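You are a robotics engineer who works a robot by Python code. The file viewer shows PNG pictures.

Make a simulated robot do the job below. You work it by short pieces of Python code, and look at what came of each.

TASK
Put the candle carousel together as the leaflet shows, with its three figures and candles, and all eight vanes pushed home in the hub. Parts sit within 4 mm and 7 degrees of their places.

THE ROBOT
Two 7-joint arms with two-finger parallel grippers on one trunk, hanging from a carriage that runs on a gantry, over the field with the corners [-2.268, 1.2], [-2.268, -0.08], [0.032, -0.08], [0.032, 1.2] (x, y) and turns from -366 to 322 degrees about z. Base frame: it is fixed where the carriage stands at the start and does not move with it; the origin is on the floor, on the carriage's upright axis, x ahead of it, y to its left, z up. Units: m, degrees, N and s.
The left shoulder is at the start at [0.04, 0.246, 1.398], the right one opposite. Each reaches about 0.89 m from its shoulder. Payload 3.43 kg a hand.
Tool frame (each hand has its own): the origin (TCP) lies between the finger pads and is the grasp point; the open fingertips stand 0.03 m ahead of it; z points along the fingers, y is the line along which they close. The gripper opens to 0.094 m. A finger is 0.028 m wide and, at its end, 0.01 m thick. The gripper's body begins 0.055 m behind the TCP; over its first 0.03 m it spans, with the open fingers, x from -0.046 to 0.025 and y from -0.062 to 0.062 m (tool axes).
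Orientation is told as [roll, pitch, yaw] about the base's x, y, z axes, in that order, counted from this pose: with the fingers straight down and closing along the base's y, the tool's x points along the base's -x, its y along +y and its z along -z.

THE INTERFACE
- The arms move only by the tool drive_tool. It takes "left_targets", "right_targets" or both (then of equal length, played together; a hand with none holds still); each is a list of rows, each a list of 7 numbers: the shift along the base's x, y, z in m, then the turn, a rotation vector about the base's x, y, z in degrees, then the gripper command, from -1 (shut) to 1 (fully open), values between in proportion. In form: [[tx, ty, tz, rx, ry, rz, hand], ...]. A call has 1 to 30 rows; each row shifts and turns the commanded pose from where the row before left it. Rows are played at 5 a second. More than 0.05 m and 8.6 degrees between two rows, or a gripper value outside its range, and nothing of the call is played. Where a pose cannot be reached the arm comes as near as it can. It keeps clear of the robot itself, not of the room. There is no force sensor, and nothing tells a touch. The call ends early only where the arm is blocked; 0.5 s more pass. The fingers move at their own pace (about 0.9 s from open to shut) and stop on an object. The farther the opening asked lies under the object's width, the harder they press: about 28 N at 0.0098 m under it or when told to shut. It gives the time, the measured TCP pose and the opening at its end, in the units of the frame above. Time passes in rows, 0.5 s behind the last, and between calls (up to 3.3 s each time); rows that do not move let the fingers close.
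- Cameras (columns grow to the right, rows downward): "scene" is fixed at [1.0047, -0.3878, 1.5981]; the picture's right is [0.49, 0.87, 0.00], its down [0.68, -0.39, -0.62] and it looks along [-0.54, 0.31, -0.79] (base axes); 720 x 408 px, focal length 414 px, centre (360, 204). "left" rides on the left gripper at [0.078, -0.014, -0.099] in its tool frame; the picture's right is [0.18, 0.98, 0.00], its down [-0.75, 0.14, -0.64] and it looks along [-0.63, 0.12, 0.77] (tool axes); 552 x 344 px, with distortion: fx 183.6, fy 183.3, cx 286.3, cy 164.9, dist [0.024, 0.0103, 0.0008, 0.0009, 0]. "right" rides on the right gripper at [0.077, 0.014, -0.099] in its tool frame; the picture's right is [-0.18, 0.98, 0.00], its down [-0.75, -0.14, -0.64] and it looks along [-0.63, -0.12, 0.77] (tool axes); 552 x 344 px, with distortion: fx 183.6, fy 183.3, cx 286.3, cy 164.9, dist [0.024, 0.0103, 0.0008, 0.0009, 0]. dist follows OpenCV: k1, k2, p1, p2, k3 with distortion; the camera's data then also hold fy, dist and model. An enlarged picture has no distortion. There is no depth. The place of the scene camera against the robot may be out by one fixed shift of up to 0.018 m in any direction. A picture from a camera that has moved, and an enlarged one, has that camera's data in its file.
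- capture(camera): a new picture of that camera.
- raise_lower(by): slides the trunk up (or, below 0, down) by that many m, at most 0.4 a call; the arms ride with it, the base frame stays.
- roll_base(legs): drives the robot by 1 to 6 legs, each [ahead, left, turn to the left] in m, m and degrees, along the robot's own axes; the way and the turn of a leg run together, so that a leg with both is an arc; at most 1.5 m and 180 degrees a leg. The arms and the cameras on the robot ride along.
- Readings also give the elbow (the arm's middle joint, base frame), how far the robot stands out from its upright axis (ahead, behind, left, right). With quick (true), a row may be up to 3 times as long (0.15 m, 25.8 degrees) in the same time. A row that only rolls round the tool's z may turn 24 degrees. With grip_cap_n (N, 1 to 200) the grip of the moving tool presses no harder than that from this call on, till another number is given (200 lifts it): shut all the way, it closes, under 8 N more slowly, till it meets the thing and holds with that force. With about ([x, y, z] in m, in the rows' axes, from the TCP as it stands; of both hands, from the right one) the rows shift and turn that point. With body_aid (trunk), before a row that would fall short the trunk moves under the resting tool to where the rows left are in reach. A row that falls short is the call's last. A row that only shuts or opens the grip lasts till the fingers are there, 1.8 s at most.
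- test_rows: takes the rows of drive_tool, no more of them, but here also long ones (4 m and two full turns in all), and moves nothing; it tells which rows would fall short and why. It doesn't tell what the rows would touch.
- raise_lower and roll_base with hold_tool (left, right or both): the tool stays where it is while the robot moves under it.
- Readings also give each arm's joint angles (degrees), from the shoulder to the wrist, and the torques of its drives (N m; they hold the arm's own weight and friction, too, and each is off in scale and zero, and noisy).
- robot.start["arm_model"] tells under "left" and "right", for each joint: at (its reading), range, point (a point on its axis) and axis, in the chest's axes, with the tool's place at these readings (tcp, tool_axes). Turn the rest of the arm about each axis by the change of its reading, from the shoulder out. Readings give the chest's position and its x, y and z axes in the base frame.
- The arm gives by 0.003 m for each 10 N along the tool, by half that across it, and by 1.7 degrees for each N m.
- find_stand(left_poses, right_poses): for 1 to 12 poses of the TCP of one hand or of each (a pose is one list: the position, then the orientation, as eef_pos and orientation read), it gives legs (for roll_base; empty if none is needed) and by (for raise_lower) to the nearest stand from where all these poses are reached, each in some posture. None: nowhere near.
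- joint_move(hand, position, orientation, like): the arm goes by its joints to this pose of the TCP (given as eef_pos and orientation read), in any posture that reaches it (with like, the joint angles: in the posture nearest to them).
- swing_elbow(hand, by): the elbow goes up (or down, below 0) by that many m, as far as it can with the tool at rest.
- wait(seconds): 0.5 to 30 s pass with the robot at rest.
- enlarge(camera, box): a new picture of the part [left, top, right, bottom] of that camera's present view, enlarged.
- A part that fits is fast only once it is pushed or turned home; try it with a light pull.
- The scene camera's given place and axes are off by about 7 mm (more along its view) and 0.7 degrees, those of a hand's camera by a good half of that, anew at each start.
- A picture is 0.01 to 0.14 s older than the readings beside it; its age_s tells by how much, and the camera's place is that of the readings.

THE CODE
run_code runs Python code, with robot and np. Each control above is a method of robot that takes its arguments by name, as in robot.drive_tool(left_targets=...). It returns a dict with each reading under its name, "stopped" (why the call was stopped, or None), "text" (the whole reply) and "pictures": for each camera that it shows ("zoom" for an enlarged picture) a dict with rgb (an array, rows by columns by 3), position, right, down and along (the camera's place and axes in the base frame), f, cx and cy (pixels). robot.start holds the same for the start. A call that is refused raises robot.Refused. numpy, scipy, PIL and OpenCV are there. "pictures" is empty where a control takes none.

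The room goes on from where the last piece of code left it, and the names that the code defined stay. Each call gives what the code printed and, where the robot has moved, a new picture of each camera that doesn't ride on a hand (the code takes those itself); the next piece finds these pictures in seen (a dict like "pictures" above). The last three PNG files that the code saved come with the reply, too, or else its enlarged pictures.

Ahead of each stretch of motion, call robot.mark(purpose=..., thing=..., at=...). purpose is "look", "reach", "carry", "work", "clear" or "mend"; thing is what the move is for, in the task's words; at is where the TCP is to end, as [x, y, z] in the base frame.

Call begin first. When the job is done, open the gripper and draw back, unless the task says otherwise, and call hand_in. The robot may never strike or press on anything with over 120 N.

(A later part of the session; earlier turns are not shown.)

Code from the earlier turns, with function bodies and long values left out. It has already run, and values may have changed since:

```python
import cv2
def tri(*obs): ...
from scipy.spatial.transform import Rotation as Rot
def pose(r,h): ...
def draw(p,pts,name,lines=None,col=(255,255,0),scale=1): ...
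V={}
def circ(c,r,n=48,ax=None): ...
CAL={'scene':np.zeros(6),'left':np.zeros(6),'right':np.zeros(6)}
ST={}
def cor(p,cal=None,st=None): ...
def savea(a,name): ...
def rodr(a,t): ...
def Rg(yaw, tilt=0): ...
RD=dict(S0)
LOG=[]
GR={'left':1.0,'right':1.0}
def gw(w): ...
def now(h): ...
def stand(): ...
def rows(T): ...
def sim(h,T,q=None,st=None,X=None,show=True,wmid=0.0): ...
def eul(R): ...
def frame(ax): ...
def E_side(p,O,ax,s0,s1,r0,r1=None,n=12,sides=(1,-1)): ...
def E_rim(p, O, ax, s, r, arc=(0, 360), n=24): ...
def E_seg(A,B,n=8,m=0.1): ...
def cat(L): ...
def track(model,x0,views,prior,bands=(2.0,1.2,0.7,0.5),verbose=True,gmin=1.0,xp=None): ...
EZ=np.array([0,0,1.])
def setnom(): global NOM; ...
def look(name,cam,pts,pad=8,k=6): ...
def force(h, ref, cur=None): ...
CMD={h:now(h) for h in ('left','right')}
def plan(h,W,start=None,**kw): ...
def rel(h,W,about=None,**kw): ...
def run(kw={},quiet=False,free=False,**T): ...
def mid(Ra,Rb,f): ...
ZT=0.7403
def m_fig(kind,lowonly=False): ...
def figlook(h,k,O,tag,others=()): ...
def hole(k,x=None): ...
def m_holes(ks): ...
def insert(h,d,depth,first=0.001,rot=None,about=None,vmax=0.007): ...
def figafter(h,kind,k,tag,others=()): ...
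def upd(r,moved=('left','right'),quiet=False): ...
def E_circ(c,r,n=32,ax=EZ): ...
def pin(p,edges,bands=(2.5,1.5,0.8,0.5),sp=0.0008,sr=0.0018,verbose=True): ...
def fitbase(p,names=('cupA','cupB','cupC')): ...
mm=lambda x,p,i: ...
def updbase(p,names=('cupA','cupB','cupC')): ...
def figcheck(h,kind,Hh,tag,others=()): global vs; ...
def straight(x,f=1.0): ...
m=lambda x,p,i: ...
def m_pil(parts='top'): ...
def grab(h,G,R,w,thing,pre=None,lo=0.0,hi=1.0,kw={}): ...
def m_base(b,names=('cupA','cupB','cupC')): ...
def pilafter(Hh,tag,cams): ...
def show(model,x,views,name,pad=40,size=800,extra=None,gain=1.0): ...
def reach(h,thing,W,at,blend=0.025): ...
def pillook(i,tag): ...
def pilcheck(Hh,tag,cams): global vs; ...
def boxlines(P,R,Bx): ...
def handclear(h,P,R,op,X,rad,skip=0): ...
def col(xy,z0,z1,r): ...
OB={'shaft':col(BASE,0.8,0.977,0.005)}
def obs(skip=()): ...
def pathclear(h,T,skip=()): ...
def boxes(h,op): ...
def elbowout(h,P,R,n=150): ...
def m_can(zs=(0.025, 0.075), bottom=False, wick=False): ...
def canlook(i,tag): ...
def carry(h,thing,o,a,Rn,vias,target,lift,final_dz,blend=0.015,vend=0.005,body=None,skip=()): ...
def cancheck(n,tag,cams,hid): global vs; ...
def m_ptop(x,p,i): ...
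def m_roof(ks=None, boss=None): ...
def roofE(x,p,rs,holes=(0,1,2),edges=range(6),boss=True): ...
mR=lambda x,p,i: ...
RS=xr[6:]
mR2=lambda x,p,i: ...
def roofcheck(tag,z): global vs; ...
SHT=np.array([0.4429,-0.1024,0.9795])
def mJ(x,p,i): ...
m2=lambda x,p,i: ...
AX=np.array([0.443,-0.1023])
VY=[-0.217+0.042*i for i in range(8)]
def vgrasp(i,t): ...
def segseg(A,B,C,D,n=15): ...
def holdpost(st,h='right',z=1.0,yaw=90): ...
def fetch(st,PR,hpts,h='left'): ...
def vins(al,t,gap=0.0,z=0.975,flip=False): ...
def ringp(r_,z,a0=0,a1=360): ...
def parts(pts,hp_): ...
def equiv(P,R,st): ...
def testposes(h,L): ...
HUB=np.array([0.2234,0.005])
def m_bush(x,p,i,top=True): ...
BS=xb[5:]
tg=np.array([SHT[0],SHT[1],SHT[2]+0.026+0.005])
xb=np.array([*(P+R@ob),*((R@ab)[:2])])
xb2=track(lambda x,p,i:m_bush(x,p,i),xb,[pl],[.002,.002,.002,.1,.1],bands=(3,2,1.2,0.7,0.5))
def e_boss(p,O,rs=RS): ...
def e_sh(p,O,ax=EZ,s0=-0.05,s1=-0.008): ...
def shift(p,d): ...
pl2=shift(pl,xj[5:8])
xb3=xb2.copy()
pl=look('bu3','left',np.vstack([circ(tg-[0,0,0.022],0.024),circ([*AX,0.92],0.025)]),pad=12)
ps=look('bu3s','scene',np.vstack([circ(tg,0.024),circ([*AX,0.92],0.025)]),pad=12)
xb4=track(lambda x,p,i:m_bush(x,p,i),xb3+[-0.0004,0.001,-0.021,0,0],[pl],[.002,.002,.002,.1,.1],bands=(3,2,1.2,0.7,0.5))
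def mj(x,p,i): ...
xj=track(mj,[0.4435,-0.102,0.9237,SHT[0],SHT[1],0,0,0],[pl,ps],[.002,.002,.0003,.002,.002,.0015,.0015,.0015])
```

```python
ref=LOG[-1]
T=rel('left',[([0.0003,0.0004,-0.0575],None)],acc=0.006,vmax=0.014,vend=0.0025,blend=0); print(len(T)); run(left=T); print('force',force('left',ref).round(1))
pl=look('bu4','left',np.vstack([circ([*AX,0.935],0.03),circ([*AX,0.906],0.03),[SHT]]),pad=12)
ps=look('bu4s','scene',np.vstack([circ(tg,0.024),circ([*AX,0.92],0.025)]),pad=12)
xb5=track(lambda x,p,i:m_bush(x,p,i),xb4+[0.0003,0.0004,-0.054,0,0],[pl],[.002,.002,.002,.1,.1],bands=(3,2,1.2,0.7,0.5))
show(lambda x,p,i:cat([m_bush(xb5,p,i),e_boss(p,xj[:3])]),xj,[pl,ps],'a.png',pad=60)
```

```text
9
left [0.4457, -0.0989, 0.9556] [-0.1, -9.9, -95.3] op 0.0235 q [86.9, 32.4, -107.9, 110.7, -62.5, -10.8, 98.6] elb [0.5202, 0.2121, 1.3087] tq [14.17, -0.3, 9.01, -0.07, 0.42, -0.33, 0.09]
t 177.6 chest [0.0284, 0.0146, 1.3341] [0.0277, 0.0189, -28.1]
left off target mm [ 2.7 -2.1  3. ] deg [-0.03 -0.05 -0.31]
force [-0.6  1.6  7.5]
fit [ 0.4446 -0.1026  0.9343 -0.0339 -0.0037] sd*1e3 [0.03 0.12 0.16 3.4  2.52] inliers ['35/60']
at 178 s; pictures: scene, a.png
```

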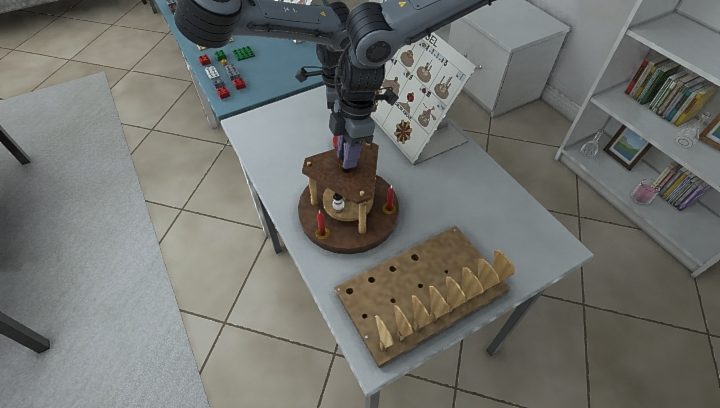

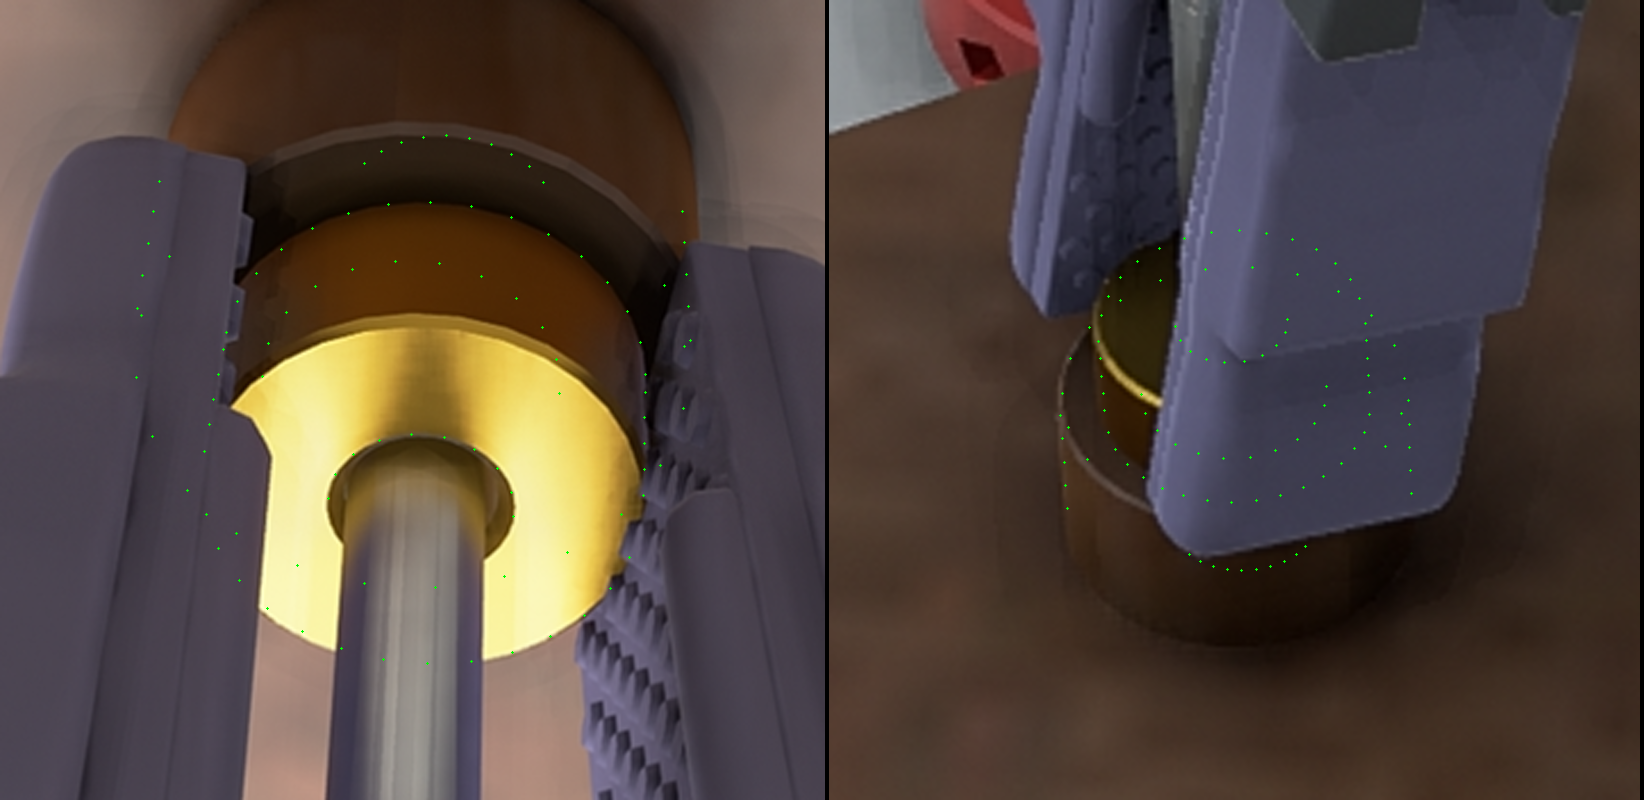

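```python
ST2=(0.032,0.06,-41.0,1.275)
def after(P,R,s0,s1):
    Q=rodr([0,0,1],np.radians(s1[2]-s0[2])); return np.array([s1[0],s1[1],s1[3]])+Q@(P-np.array([s0[0],s0[1],s0[3]])),Q@R
P,R=CMD['left']
W=[(P+[0,0.004,0.075],R,gw(0.044)),(np.array([0.62,-0.03,1.07]),Rg(-10,20),gw(0.022))]
T=plan('left',W,start=(P+[0,0,0.002],R),g0=gw(0.044),vend=0.03)
o=sim('left',T); pathclear('left',T,skip=('roof',))
P1,R1=after(*T[-1][:2],stand(),ST2); print(P1,eul(R1))
G0,Rv=vgrasp(0,28)
T2=plan('left',[(G0-Rv[:,2]*0.02+[0,0,0.05],Rv,gw(0.022)),(G0,Rv)],start=(P1,R1))
o2=sim('left',T2,q=o[-1][0],st=ST2); pathclear('left',T2,skip=('v0',))
print(G0, OB['v0'].min(0),OB['v0'].max(0))
```

```text
left rows 15 maxerr 0.0001 q [  97.   42. -101.  104.  -79.  -16.  169.] elbow [0.515 0.267 1.361] min margin [73. 56. 40. 27.  5. 99.  3.] clear 0.255
hand clearance 0.016 box 0 at [ 0.443 -0.103  0.961]
[ 0.5989 -0.1148  1.0109] [-1.5902773407317584e-15, -20.000000000000004, -22.828084040661494]
left rows 10 maxerr 0.0034 q [  75.   -4. -147.    9.  -49.   21.  172.] elbow [ 0.438 -0.019  1.163] min margin [73. 19.  0.  7.  6. 94.  0.] clear 0.206
hand clearance 0.012 box 1 at [ 0.761 -0.175  0.857]
[ 0.7745 -0.217   0.8576] [ 0.755 -0.217  0.805  0.003] [ 0.809 -0.217  0.86   0.003]
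at 178 s; pictures: none, as the robot has not moved
```

```python
hq,hpts,hm=holdpost(ST2); print(hq.round(0),hm)
for i in (0,1,2,4,7): print(i,fetch(ST2,vgrasp(i,28),hpts))
for al in (10,22,35): print('ins',al,fetch(ST2,vins(al,28),hpts))
```

```text
[ 101.  -15. -105.   76.  -75.   15.   50.] 7.70355547207261
0 (-25, 25, array([ 61.,  10., -44.,  28., -35., -58.,  97.]))
1 (15, 37, array([ 57.,  19., -46.,  42., -46., -59., 108.]))
2 (49, 32, array([ 52.,  26., -42.,  52., -52., -61., 113.]))
4 (58, 25, array([ 40.,  35., -31.,  68., -58., -63., 114.]))
7 (111, 28, array([ 63.,  62., -83.,  83., -55., -34., 143.]))
ins 10 (119, 33, array([  77.,   53., -104.,   71.,  -44.,   75.,  139.]))
ins 22 (119, 29, array([ 49.,  63., -64.,  83., -54.,  58., 139.]))
ins 35 (119, 20, array([ 14.,  69., -31.,  99., -41.,  46., 152.]))
at 178 s; pictures: none, as the robot has not moved
```

```python
P,R=CMD['left']; u=np.array([0.0008,-0.0005,0.002])
T=[(P,R,GR['left']),(P+u,R,GR['left']),(P+u,R,gw(0.044))]
T+=plan('left',[(P+[0,0.004,0.078],R,gw(0.044)),(np.array([0.61,-0.03,1.07]),Rg(-30,20),gw(0.022))],start=T[-1][:2],g0=gw(0.044),vend=0.02)[1:]
pathclear('left',T[2:],skip=('roof',)); txt=robot.test_rows(left_targets=rows(T))['text']; print(txt); assert txt.startswith('every')
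robot.mark(purpose='clear',thing='bush',at=[float(a) for a in T[-1][0]]); run(left=T,free=True)
ps=look('bu5s','scene',np.vstack([circ(SHT,0.03),circ([*AX,0.906],0.11)]),pad=12)
xb6=track(lambda x,p,i:cat([E_rim(p,x[:3],EZ,0,BS[0]-0.0002,(100,260),14),E_rim(p,x[:3],EZ,-BS[1],BS[0],(-80,80),16),E_side(p,x[:3],EZ,-0.010,-0.001,BS[0],n=5)]),[0.4434,-0.1023,0.935],[ps],[.0003,.001,.002])
show(lambda x,p,i:cat([m_bush(np.array([*xb6,0,0]),p,i),e_boss(p,xj[:3]),e_sh(p,SHT,s0=-0.04,s1=-0.002)]),xj,[ps],'a.png',pad=60)
```

```text
hand clearance 0.016 box 3 at [ 0.443 -0.103  0.977]
every row is in reach
left [0.6115, -0.0295, 1.07] [0.2, -20.0, -30.1] op 0.0224 q [97.4, 47.4, -101.5, 107.6, -72.1, -14.1, 146.9] elb [0.5095, 0.2972, 1.3598] tq [17.3, -0.48, 11.03, -0.05, 0.49, -0.34, 0.11]
t 181.5 chest [0.0281, 0.0146, 1.3336] [0.0277, 0.0189, -28.1]
left off target mm [1.5 0.5 0. ] deg [ 0.16 -0.09 -0.03]
fit [ 0.4433 -0.1019  0.9344] sd*1e3 [0.29 0.15 0.35] inliers ['36/40']
at 181 s; pictures: scene, a.png
```

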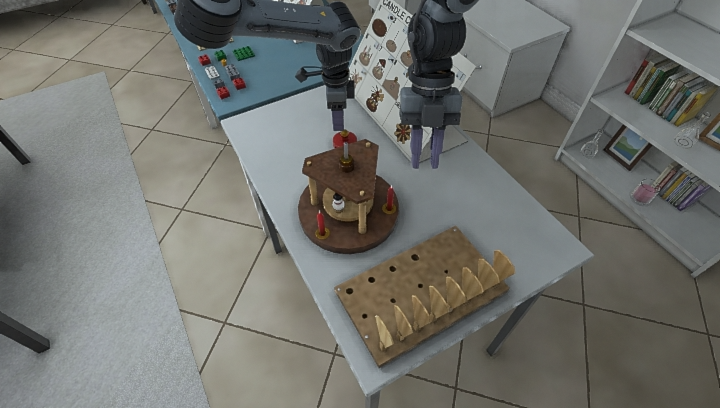

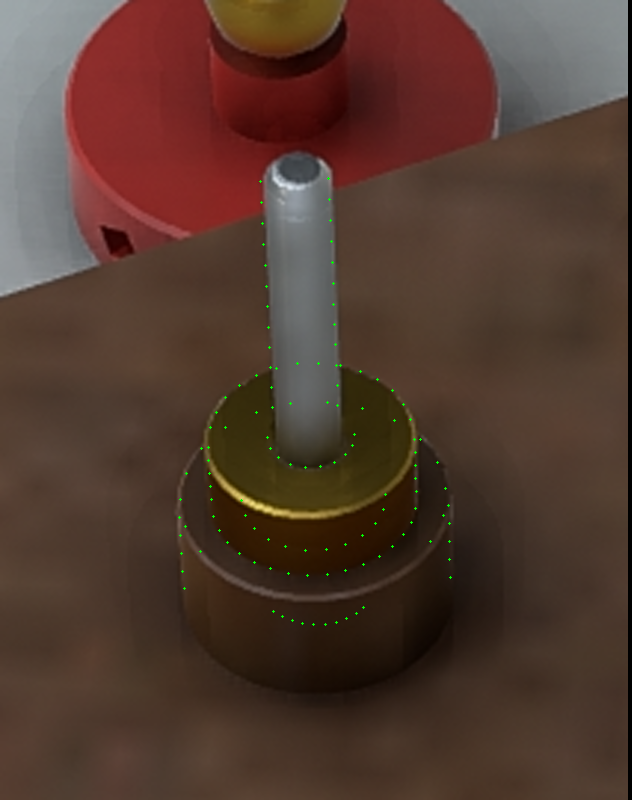

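```python
hb=np.array([*HUB,ZT])
pr=look('hub0','right',np.vstack([circ(hb,0.04),circ(hb+[0,0,0.06],0.02)]),pad=10)
ps=look('hub0s','scene',np.vstack([circ(hb,0.045),circ(hb+[0,0,0.06],0.02)]),pad=10)
def E_ball(p,c,r,n=24,arc=(0,360)):
    d=p['position']-c; L=np.linalg.norm(d); d/=L; e1=np.cross(d,EZ); e1/=np.linalg.norm(e1); e2=np.cross(e1,d); th=np.radians(np.linspace(*arc,n,endpoint=arc[1]-arc[0]<360)); k=r/L
    u=np.cos(th)[:,None]*e2+np.sin(th)[:,None]*e1; return c+r*(k*d+np.sqrt(1-k*k)*u),-np.sin(th)[:,None]*e2+np.cos(th)[:,None]*e1
HS=np.array([0.035,0.018,0.011,0.033,0.0115,0.043]) # R, thickness, knob r, knob top, ball r, ball centre
def m_hub(x,p,i,hs=None):
    O=x[:3]; ax=np.array([x[3],x[4],1.]); ax/=np.linalg.norm(ax); h=HS if hs is None else hs
    L=[E_rim(p,O,ax,h[1],h[0]-0.0003,(95,265),20),E_side(p,O,ax,0.002,h[1]-0.002,h[0],n=4),E_rim(p,O,ax,0,h[0],(-75,75),16),E_rim(p,O,ax,h[1],h[2],(-80,80),10),E_side(p,O,ax,h[1]+0.001,h[3]-0.002,h[2],n=4),E_ball(p,O+h[5]*ax,h[4],20)]
    return cat(L)
xh=track(lambda x,p,i:(lambda X,T:(X-x[8:11]*(i==0),T))(*m_hub(np.array([x[0],x[1],ZT,0,0]),p,i,x[2:8])),[*HUB,*HS,0,0,0],[pr,ps],[.003,.003,.0005,.001,.001,.0005,.001,.003,.001,.001,.001],bands=(3,2,1.2,0.7,0.5))
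show(lambda x,p,i:(lambda X,T:(X-x[8:11]*(i==0),T))(*m_hub(np.array([x[0],x[1],ZT,0,0]),p,i,x[2:8])),xh,[pr,ps],'a.png',pad=20)
print(now('right'),CMD['right'])
```

```text
fit [ 0.2234  0.0048  0.0346  0.0191  0.0107  0.033   0.011   0.0423  0.0006  0.0012 -0.0012] sd*1e3 [0.16 0.09 0.06 0.18 0.03 0.5  0.03 0.16 0.17 0.15 0.33] inliers ['60/82', '62/82']
(array([ 0.2145, -0.0078,  0.85  ]), array([[-0.4633, -0.8862,  0.0046],
       [-0.8862,  0.4633, -0.0024],
       [ 0.    , -0.0052, -1.    ]])) (array([ 0.2151, -0.0073,  0.8501]), array([[-0.4597, -0.8881,  0.0016],
       [-0.8881,  0.4597, -0.0003],
       [-0.0005, -0.0016, -1.    ]]))
at 181 s; pictures: a.png
```

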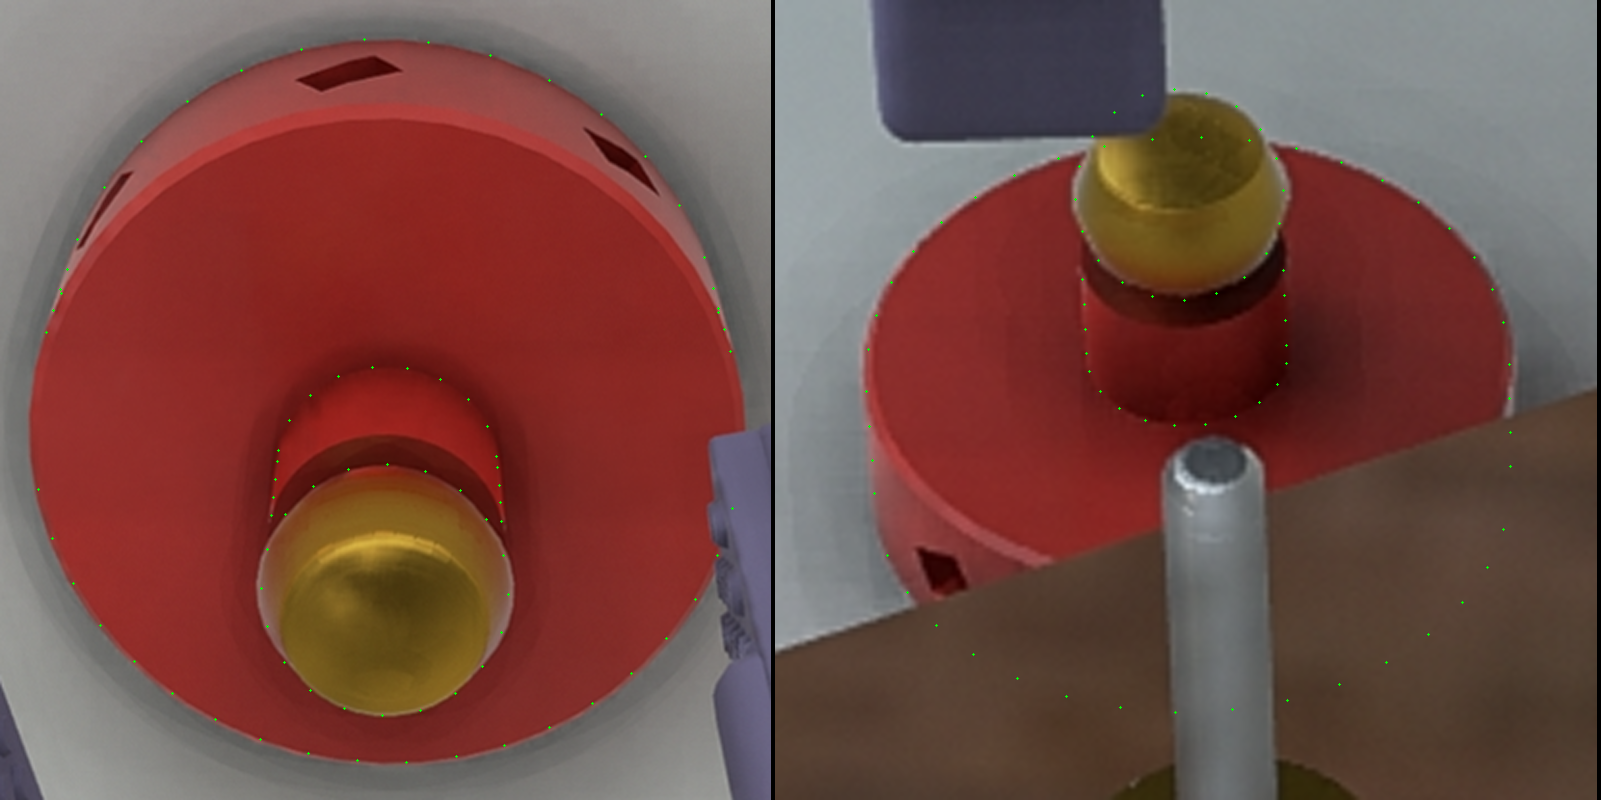

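```python
HUB=xh[:2].copy(); Rhb=Rg(62.65,0); Gh=np.array([HUB[0],HUB[1]-0.0003,0.7920])
grab('right',Gh,Rhb,0.034,'hub',pre=Gh+[0,0,0.024],lo=0.017,hi=0.025)
pr=look('hub1','right',np.vstack([circ(hb,0.04),circ(hb+[0,0,0.06],0.02)]),pad=10)
ps=look('hub1s','scene',np.vstack([circ(hb,0.045),circ(hb+[0,0,0.06],0.02)]),pad=10)
HS=np.array([0.035,0.018,0.0108,0.033,0.0112,0.042])
xh1=track(lambda x,p,i:m_hub(x,p,i),[*HUB,ZT,0,0],[pr],[.002,.002,.002,.03,.03],bands=(3,2,1.2,0.7,0.5))
show(lambda x,p,i:m_hub(x,p,i),xh1,[pr,ps],'a.png',pad=20)
```

```text
right [0.2245, 0.0049, 0.7917] [-0.2, 0.0, 62.6] op 0.021 q [59.3, -11.7, -119.7, 92.3, -68.4, -31.0, 105.2] elb [0.2342, -0.2646, 1.1559] tq [12.54, -5.91, 10.85, 3.46, 0.14, -0.05, -0.39]
t 183.9 chest [0.0282, 0.0146, 1.3338] [0.0277, 0.0189, -28.1]
right off target mm [ 1.1  0.4 -0.3] deg [-0.09 -0.18 -0.05]
fit [ 0.2234  0.0049  0.7403  0.0039 -0.0008] sd*1e3 [0.03 0.03 0.07 1.09 1.06] inliers ['30/82']
at 184 s; pictures: scene, a.png
```

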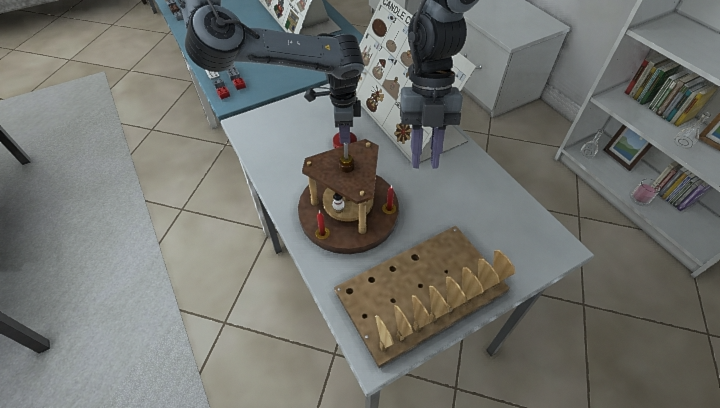

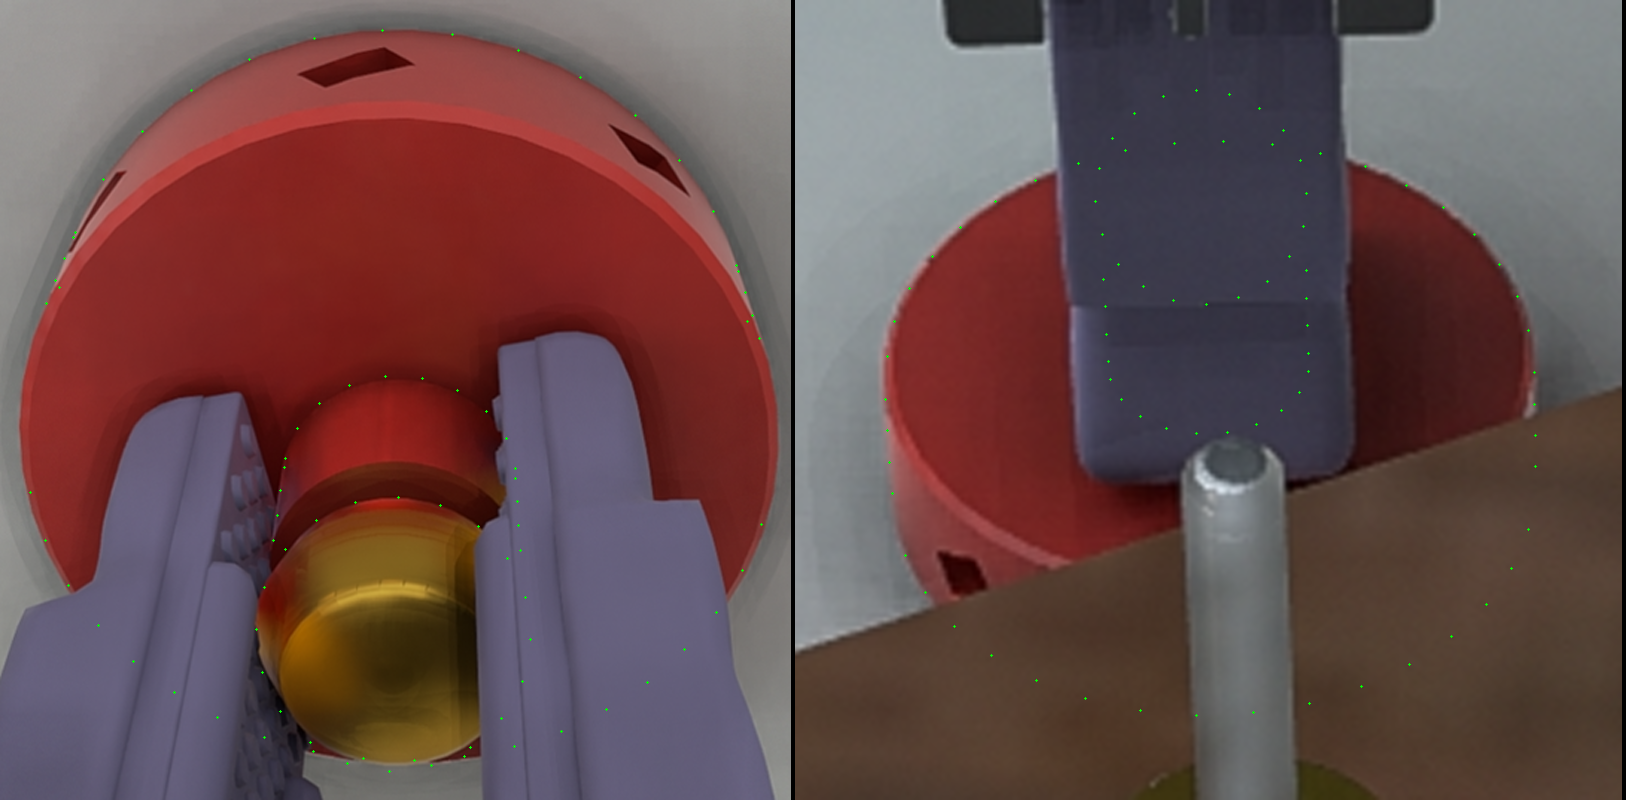

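```python
def toolof(p):
    pos,A=p['raw']; c,Ac=NOM[p['cam']]; U,_,Wt=np.linalg.svd(A); R=(U@Wt)@Ac.T; return pos-R@c,R
for n in ['bu1','bu2','bu3','bu4','hub0','hub1']:
    p=cor(V[n]); P,R=toolof(p); P2,R2=p['rd'][p['cam']]; print(n,((P-P2)*1e3).round(2),np.degrees(Rot.from_matrix(R@R2.T).as_rotvec()).round(2), ST.get(p['st'][p['cam']]))
print(NOM); print(CAL)
```

```text
bu1 [ 0.85  5.46 -4.24] [0.08 0.   0.11] None
bu2 [-0.1   4.19 -3.27] [ 0.17 -0.07 -0.12] None
bu3 [ 0.36  4.13 -3.41] [ 0.03 -0.04 -0.07] None
bu4 [-0.46  6.57 -2.74] [ 0.16 -0.07  0.15] None
hub0 [ 4.85 -2.53  1.12] [-0.35 -0.42  0.05] None
hub1 [ 4.42 -1.46 -0.83] [-0.44 -0.4  -0.22] None
{'left': (array([ 0.0726, -0.0138, -0.1008]), array([[ 0.1834, -0.7529, -0.632 ],
       [ 0.983 ,  0.1411,  0.1172],
       [ 0.001 , -0.6428,  0.7661]])), 'right': (array([ 0.079 ,  0.0185, -0.0997]), array([[-0.1816, -0.7512, -0.6346],
       [ 0.9833, -0.1458, -0.1088],
       [-0.0108, -0.6438,  0.7652]]))}
{'scene': array([ 0.0055,  0.0061,  0.0104, -0.008 , -0.0063,  0.0009]), 'left': array([-0.0007,  0.0054,  0.0017, -0.0013, -0.0002,  0.001 ]), 'right': array([ 0.004 , -0.0012, -0.0013,  0.0006,  0.0103,  0.0075])}
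at 184 s; pictures: none, as the robot has not moved
```

```python
def toolof(p):
    c,Ac=NOM[p['cam']]; R=np.stack([p['right'],p['down'],p['along']],1)@Ac.T; return p['position']-R@c,R
for n in ['bu1','bu2','bu3','bu4','hub0','hub1']:
    p=cor(V[n]); P,R=toolof(p); P2,R2=p['rd'][p['cam']]; print(n,((P-P2)*1e3).round(2),np.degrees(Rot.from_matrix(R@R2.T).as_rotvec()).round(2), ST.get(p['st'][p['cam']]))
r=robot.capture(camera='right'); print(r.keys()); print(r['text'][:1500]); print({k:v for k,v in r['pictures']['right'].items() if k!='rgb'})
```

```text
bu1 [ 0.75  0.48 -1.08] [ 0.01 -0.04  0.07] None
bu2 [-0.2  -0.79 -0.12] [ 0.1  -0.11 -0.17] None
bu3 [ 0.26 -0.84 -0.25] [-0.04 -0.09 -0.11] None
bu4 [-0.57  1.59  0.41] [ 0.09 -0.11  0.11] None
hub0 [-0.44 -0.67  1.26] [0.07 0.17 0.1 ] None
hub1 [-0.87  0.4  -0.68] [-0.02  0.2  -0.17] None
dict_keys(['stopped', 'text', 'taken', 'pictures'])
taken
{'position': array([ 0.1749, -0.0571,  0.8906]), 'right': array([-0.7871,  0.6168, -0.0029]), 'down': array([0.471 , 0.604 , 0.6429]), 'along': array([ 0.3982,  0.5047, -0.766 ]), 'f': 183.6, 'cx': 286.3, 'cy': 164.9, 'fy': 183.3, 'dist': array([0.024 , 0.0103, 0.0008, 0.0009, 0.    ]), 'model': 'radial', 'age_s': 0.017}
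at 184 s; pictures: none, as the robot has not moved
```

```python
def intool2(p,O,ax):
    P,R=toolof(p); return R.T@(np.array(O)-P),R.T@(np.array(ax)/np.linalg.norm(ax))
SL=np.array([0.0084,0.0052,0.009,np.radians(30)])
def slotc(O,ax,az,sl=None,Rr=0.035):
    sl=SL if sl is None else sl; e1,e2,ax=frame(ax); er=np.cos(az)*e1+np.sin(az)*e2; et=np.cross(ax,er); w=np.cos(sl[3])*et+np.sin(sl[3])*ax; n=np.cross(er,w); C=[]
    for a,b in ((1,1),(-1,1),(-1,-1),(1,-1)):
        v=a*sl[0]/2*w+b*sl[1]/2*n; C.append(O+sl[2]*ax+v+er*np.sqrt(Rr**2-(v@et)**2))
    return np.array(C)
def E_slot(O,ax,az,sl=None):
    C=slotc(O,ax,az,sl); return cat([E_seg(C[k],C[(k+1)%4],5 if k%2==0 else 3,0.2) for k in range(4)])
def m_hub2(x,p,i,ks=(4,5,6),sl=None):
    O=x[:3]; ax=np.array([x[3],x[4],1.]); ax/=np.linalg.norm(ax); h=HS
    return cat([E_rim(p,O,ax,0,h[0]-0.0002,(-55,55),16),E_rim(p,O,ax,h[1],h[0]-0.0003,(70,105),6),E_rim(p,O,ax,h[1],h[0]-0.0003,(255,290),6),E_rim(p,O,ax,h[1],h[2],(-70,70),10),E_ball(p,O+h[5]*ax,h[4],8,(-40,40)),E_ball(p,O+h[5]*ax,h[4],8,(140,220))]+[E_slot(O,ax,x[5]+k*np.pi/4,sl) for k in ks])
xh2=track(lambda x,p,i:m_hub2(x,p,i,sl=x[6:]),[*xh1,np.radians(12.15),*SL],[pr],[.001,.001,.001,.005,.005,.03,.0005,.0005,.001,.05],bands=(1.2,0.7,0.5))
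print(np.degrees(xh2[[5,9]]))
show(lambda x,p,i:m_hub2(x,p,i,sl=x[6:]),xh2,[pr],'a.png',pad=20,size=1100)
oh,ah=intool2(pr,xh2[:3],[xh2[3],xh2[4],1]); print(oh,ah)
P_,R_=toolof(pr); sh=R_.T@np.array([np.cos(xh2[5]),np.sin(xh2[5]),0]); print(sh, eul(R_))
```

```text
fit [ 0.2232  0.0046  0.7413 -0.0003 -0.0022  0.218   0.0084  0.0051  0.0091  0.5392] sd*1e3 [ 0.03  0.02  0.07  1.32  1.24  1.19  0.07  0.09  0.07 17.9 ] inliers ['85/102']
[12.4874 30.8917]
[0.0008 0.0001 0.0497] [ 0.004  -0.0013 -1.    ]
[-0.6435 -0.7654 -0.0008] [-0.03155760308630528, 0.10792215940748759, 62.43223019702852]
at 184 s; pictures: a.png
```

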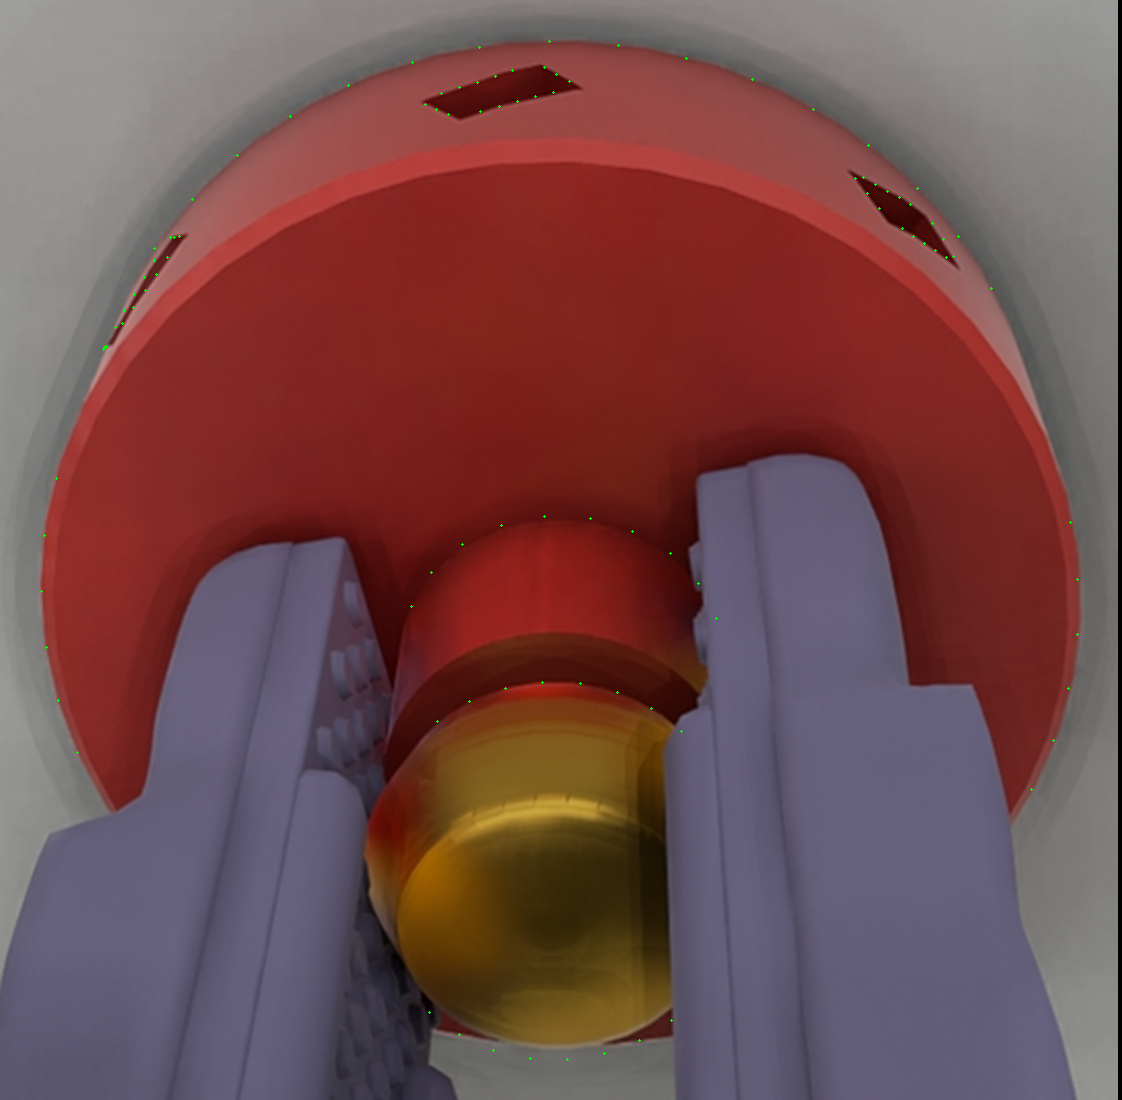

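```python
DAZ=np.degrees(xh2[5])-eul(R_)[2]+45; print(DAZ)
P,R=CMD['right']; T=plan('right',[(P+[0.004,-0.012,0.13],R)],vend=0.02)
robot.mark(purpose='carry',thing='hub',at=[float(SHT[0]),float(SHT[1]),1.017]); run(right=T,free=True)
s0=stand(); pre={h:CMD[h] for h in CMD}; pre_rd={h:pose(RD,h) for h in CMD}
r=robot.roll_base(legs=[[-0.0235,0.0385,-12.9]]); upd(r); print(r['stopped'])
r=robot.raise_lower(by=float(1.275-stand()[3])); upd(r); print(r['stopped'], stand())
for h in CMD:
    Pa,Ra=after(*pre[h],s0,stand()); Pm,Rm=pose(RD,h); print(h,((Pm-Pa)*1e3).round(1)); CMD[h]=((Pa+Pm)/2,mid(Ra,Rm,0.5))
```

```text
-4.94478379456568
right [0.2268, -0.0064, 0.9209] [-0.1, 0.0, 62.6] op 0.0213 q [81.5, -14.2, -113.4, 112.9, -73.5, -15.9, 125.7] elb [0.2773, -0.2738, 1.2734] tq [13.23, -3.04, 11.74, 1.95, 0.04, -0.16, -0.38]
t 185.6 chest [0.0284, 0.0147, 1.3325] [0.0277, 0.0189, -28.1]
right off target mm [-0.6  1.1 -1.1] deg [-0.05 -0.09 -0.05]
left [0.5898, -0.1158, 1.0701] [0.1, -20.1, -43.2] op 0.0224 q [97.4, 47.3, -101.5, 107.6, -72.1, -14.0, 146.8] elb [0.564, 0.2282, 1.3602] tq [16.45, 0.4, 11.41, -0.44, 0.61, -0.42, 0.09]
right [0.2192, -0.0051, 0.9213] [-0.3, 0.0, 49.7] op 0.0213 q [81.4, -14.2, -113.4, 112.9, -73.5, -16.0, 125.7] elb [0.2134, -0.2763, 1.2692] tq [13.91, -3.1, 12.24, 2.14, 0.1, -0.19, -0.36]
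t 187.0 chest [0.031, 0.0593, 1.3336] [0.0332, 0.0633, -41.0]
None
left [0.5897, -0.1143, 1.0119] [0.1, -20.1, -43.2] op 0.0224 q [97.4, 47.4, -101.3, 107.7, -72.3, -14.0, 146.9] elb [0.5626, 0.227, 1.3013] tq [16.56, -0.72, 11.14, -0.96, 0.6, -0.49, 0.08]
right [0.2207, -0.0062, 0.8629] [-0.3, 0.0, 49.7] op 0.0213 q [81.4, -14.2, -113.5, 112.9, -73.4, -16.0, 125.7] elb [0.2103, -0.2781, 1.2149] tq [13.36, -3.42, 11.83, 1.78, 0.18, -0.17, -0.45]
t 188.3 chest [0.032, 0.0613, 1.2744] [0.0333, 0.0635, -41.0]
None (0.032, 0.0613, np.float64(-41.09537226357686), 1.2744)
left [ 0.3 -2.1  0. ]
right [-0.2 -1.7 -0.7]
at 188 s; pictures: scene
```

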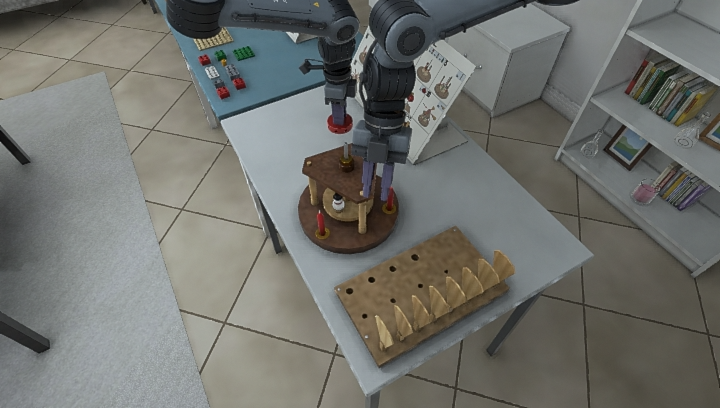

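```python
vb=np.array([[0.782+a,y,z] for a in (-0.035,0.035) for y in (VY[0],VY[7]) for z in (0.755,0.865)])
ps=look('vr0s','scene',vb,pad=4); print(ps['rgb'].shape)
draw(ps,[[0.782,y,0.8615] for y in VY]+[[0.782,y,0.7615] for y in VY],'a.png',scale=1 if ps['rgb'].shape[1]>950 else 2)
p=robot.capture(camera='left')['pictures']['left']; savea(cv2.resize(p['rgb'],None,fx=2,fy=2,interpolation=cv2.INTER_CUBIC),'b.png')
G0,Rv=vgrasp(0,28)
T=plan('left',[(G0+[-0.02,0,0.065],Rv,gw(0.022)),(G0+[0,0,0.045],Rv,gw(0.022)),(G0,Rv)]); print(robot.test_rows(left_targets=rows(T))['text'])
```

```text
(767, 941, 3)
every row is in reach
at 188 s; pictures: scene, a.png, b.png
```

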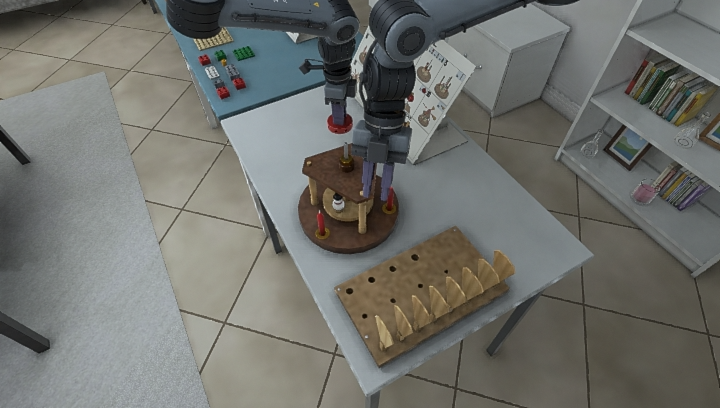

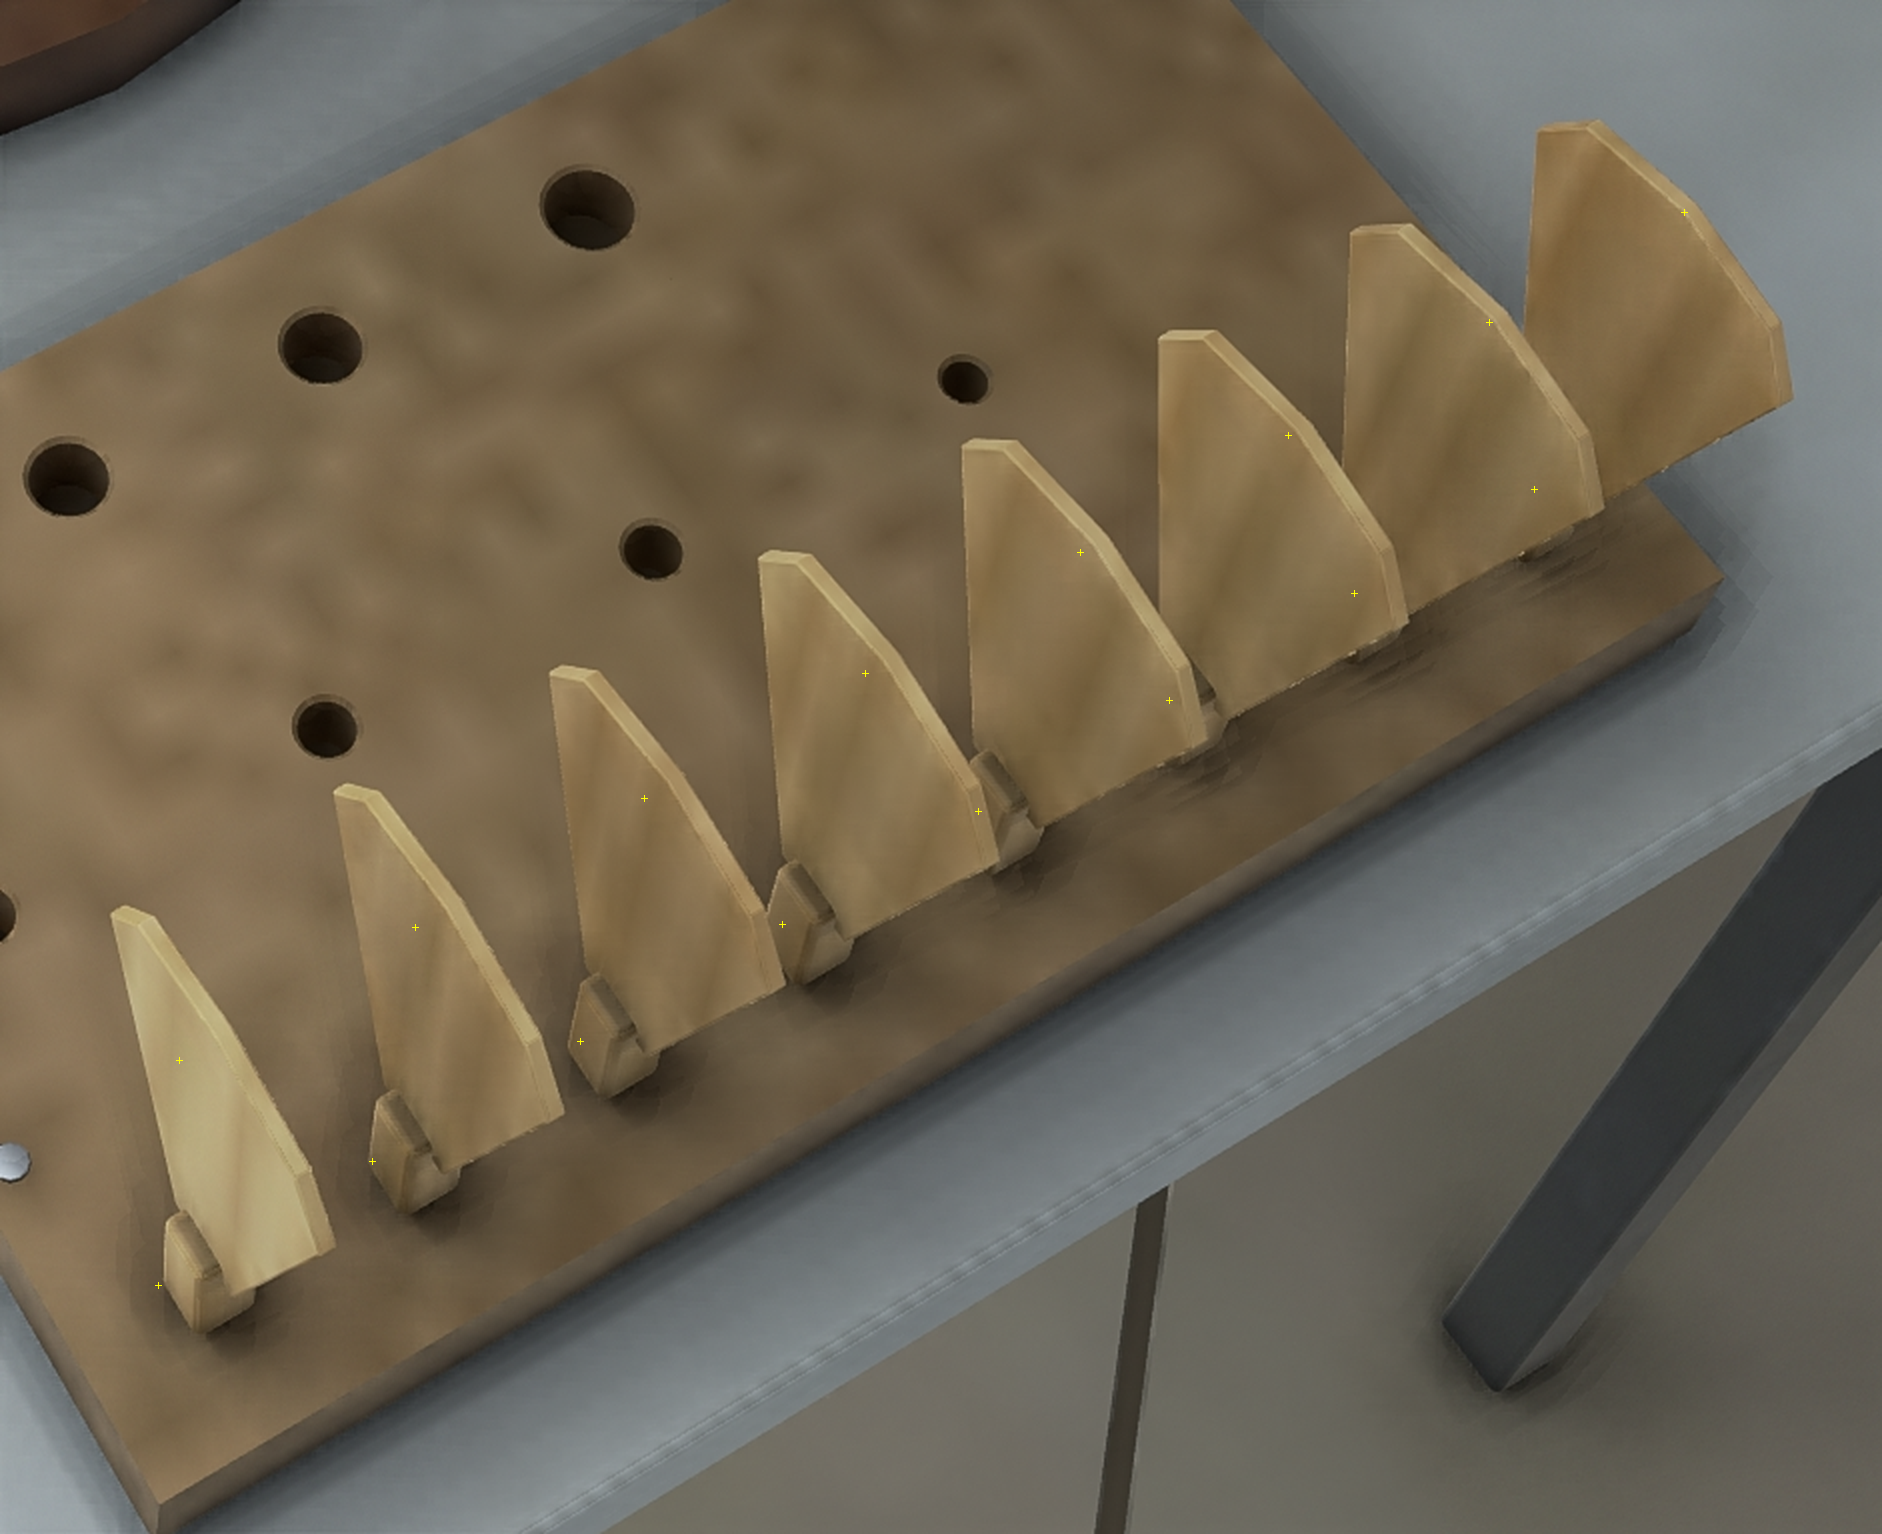

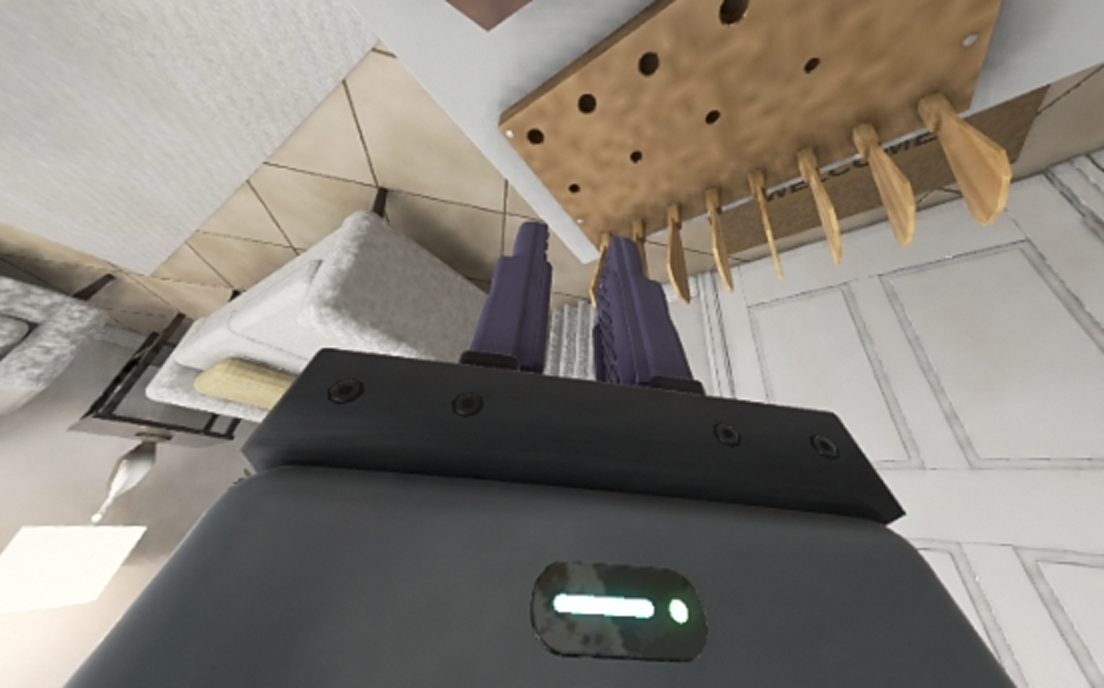

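```python
pl=look('vr0','left',vb,pad=4,k=6); print(pl['rgb'].shape)
draw(pl,[[0.782,y,0.8615] for y in VY]+[[0.782,y,0.7615] for y in VY],'a.png')
```

```text
(896, 1374, 3)
at 188 s; pictures: a.png
```

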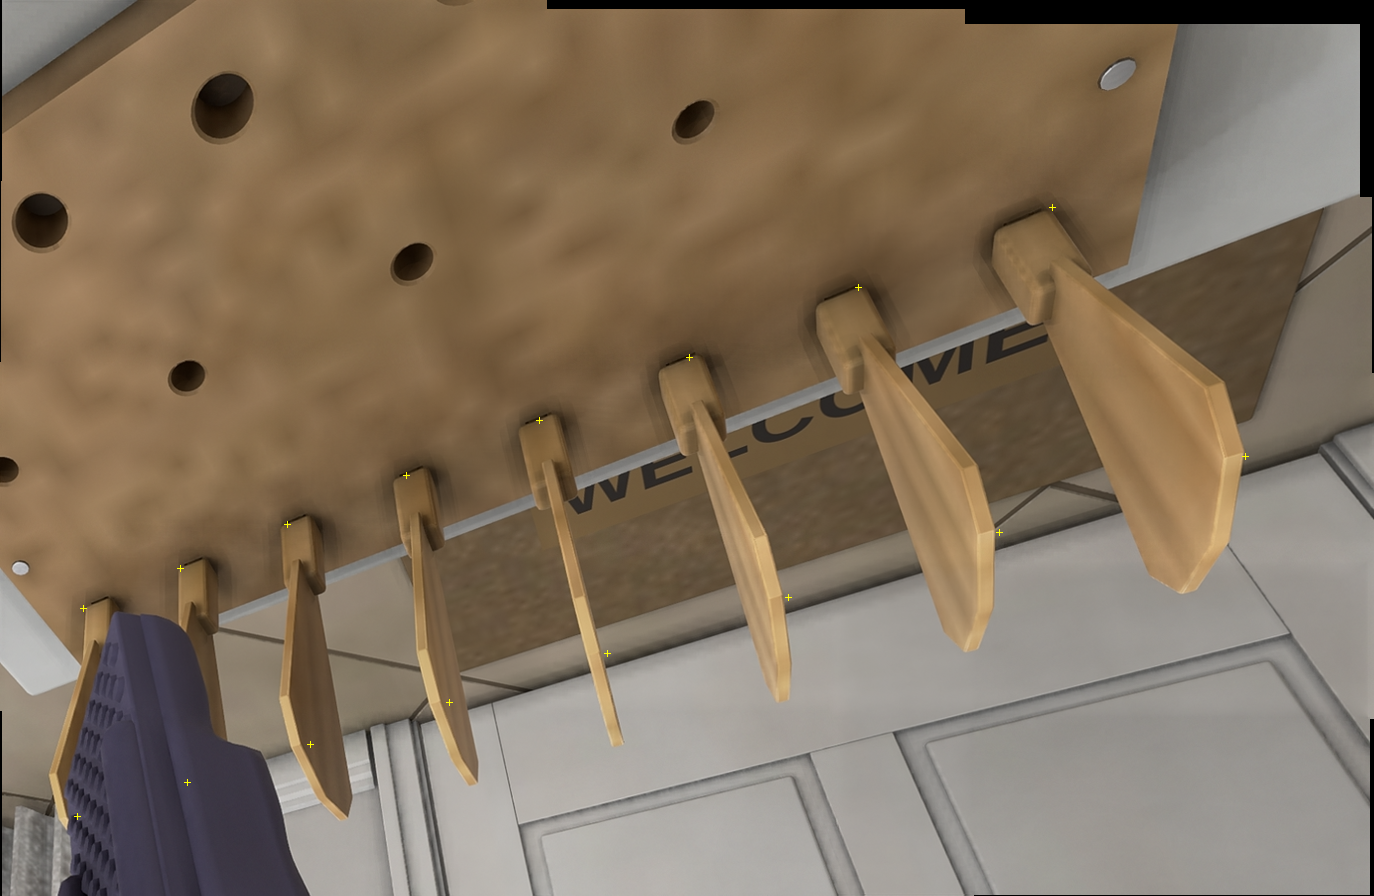

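```python
sc=lambda u,v:((u+0.5)/2-0.5,(v+0.5)/2-0.5)
for nm,a,b in [('A7',(1537,131),(1208,384)),('B7',(1590,127),(1226,456)),('apex7',(1684,207),(1217,543)),('C7',(1770,329),(1180,588)),('D7',(1783,402),(1150,573)),('A5',(1160,339),(755,540)),('A2',(552,675),(281,699)),('A0',(113,914),(51,776)),('stem2 -x-y bottom',(569,1045),(281,526)),('nail',(12,1162),(21,568))]:
    X,e=tri((ps,*sc(*a)),(pl,*b)); print(nm,X,e.round(2))
```

```text
A7 [0.757  0.0673 0.8599] [0.18 0.18]
B7 [0.7653 0.0669 0.8731] [0.1 0.1]
apex7 [0.7864 0.0669 0.8785] [0.15 0.15]
C7 [0.8087 0.0671 0.8723] [0.26 0.26]
D7 [0.8166 0.0672 0.8602] [0.33 0.33]
A5 [ 0.7574 -0.0132  0.8607] [0.29 0.29]
A2 [ 0.7576 -0.1335  0.8608] [0.19 0.19]
A0 [ 0.7574 -0.2135  0.861 ] [0.34 0.34]
stem2 -x-y bottom [ 0.7816 -0.1351  0.7615] [0.03 0.03]
nail [ 0.752  -0.2275  0.7608] [0.1 0.1]
at 188 s; pictures: none, as the robot has not moved
```

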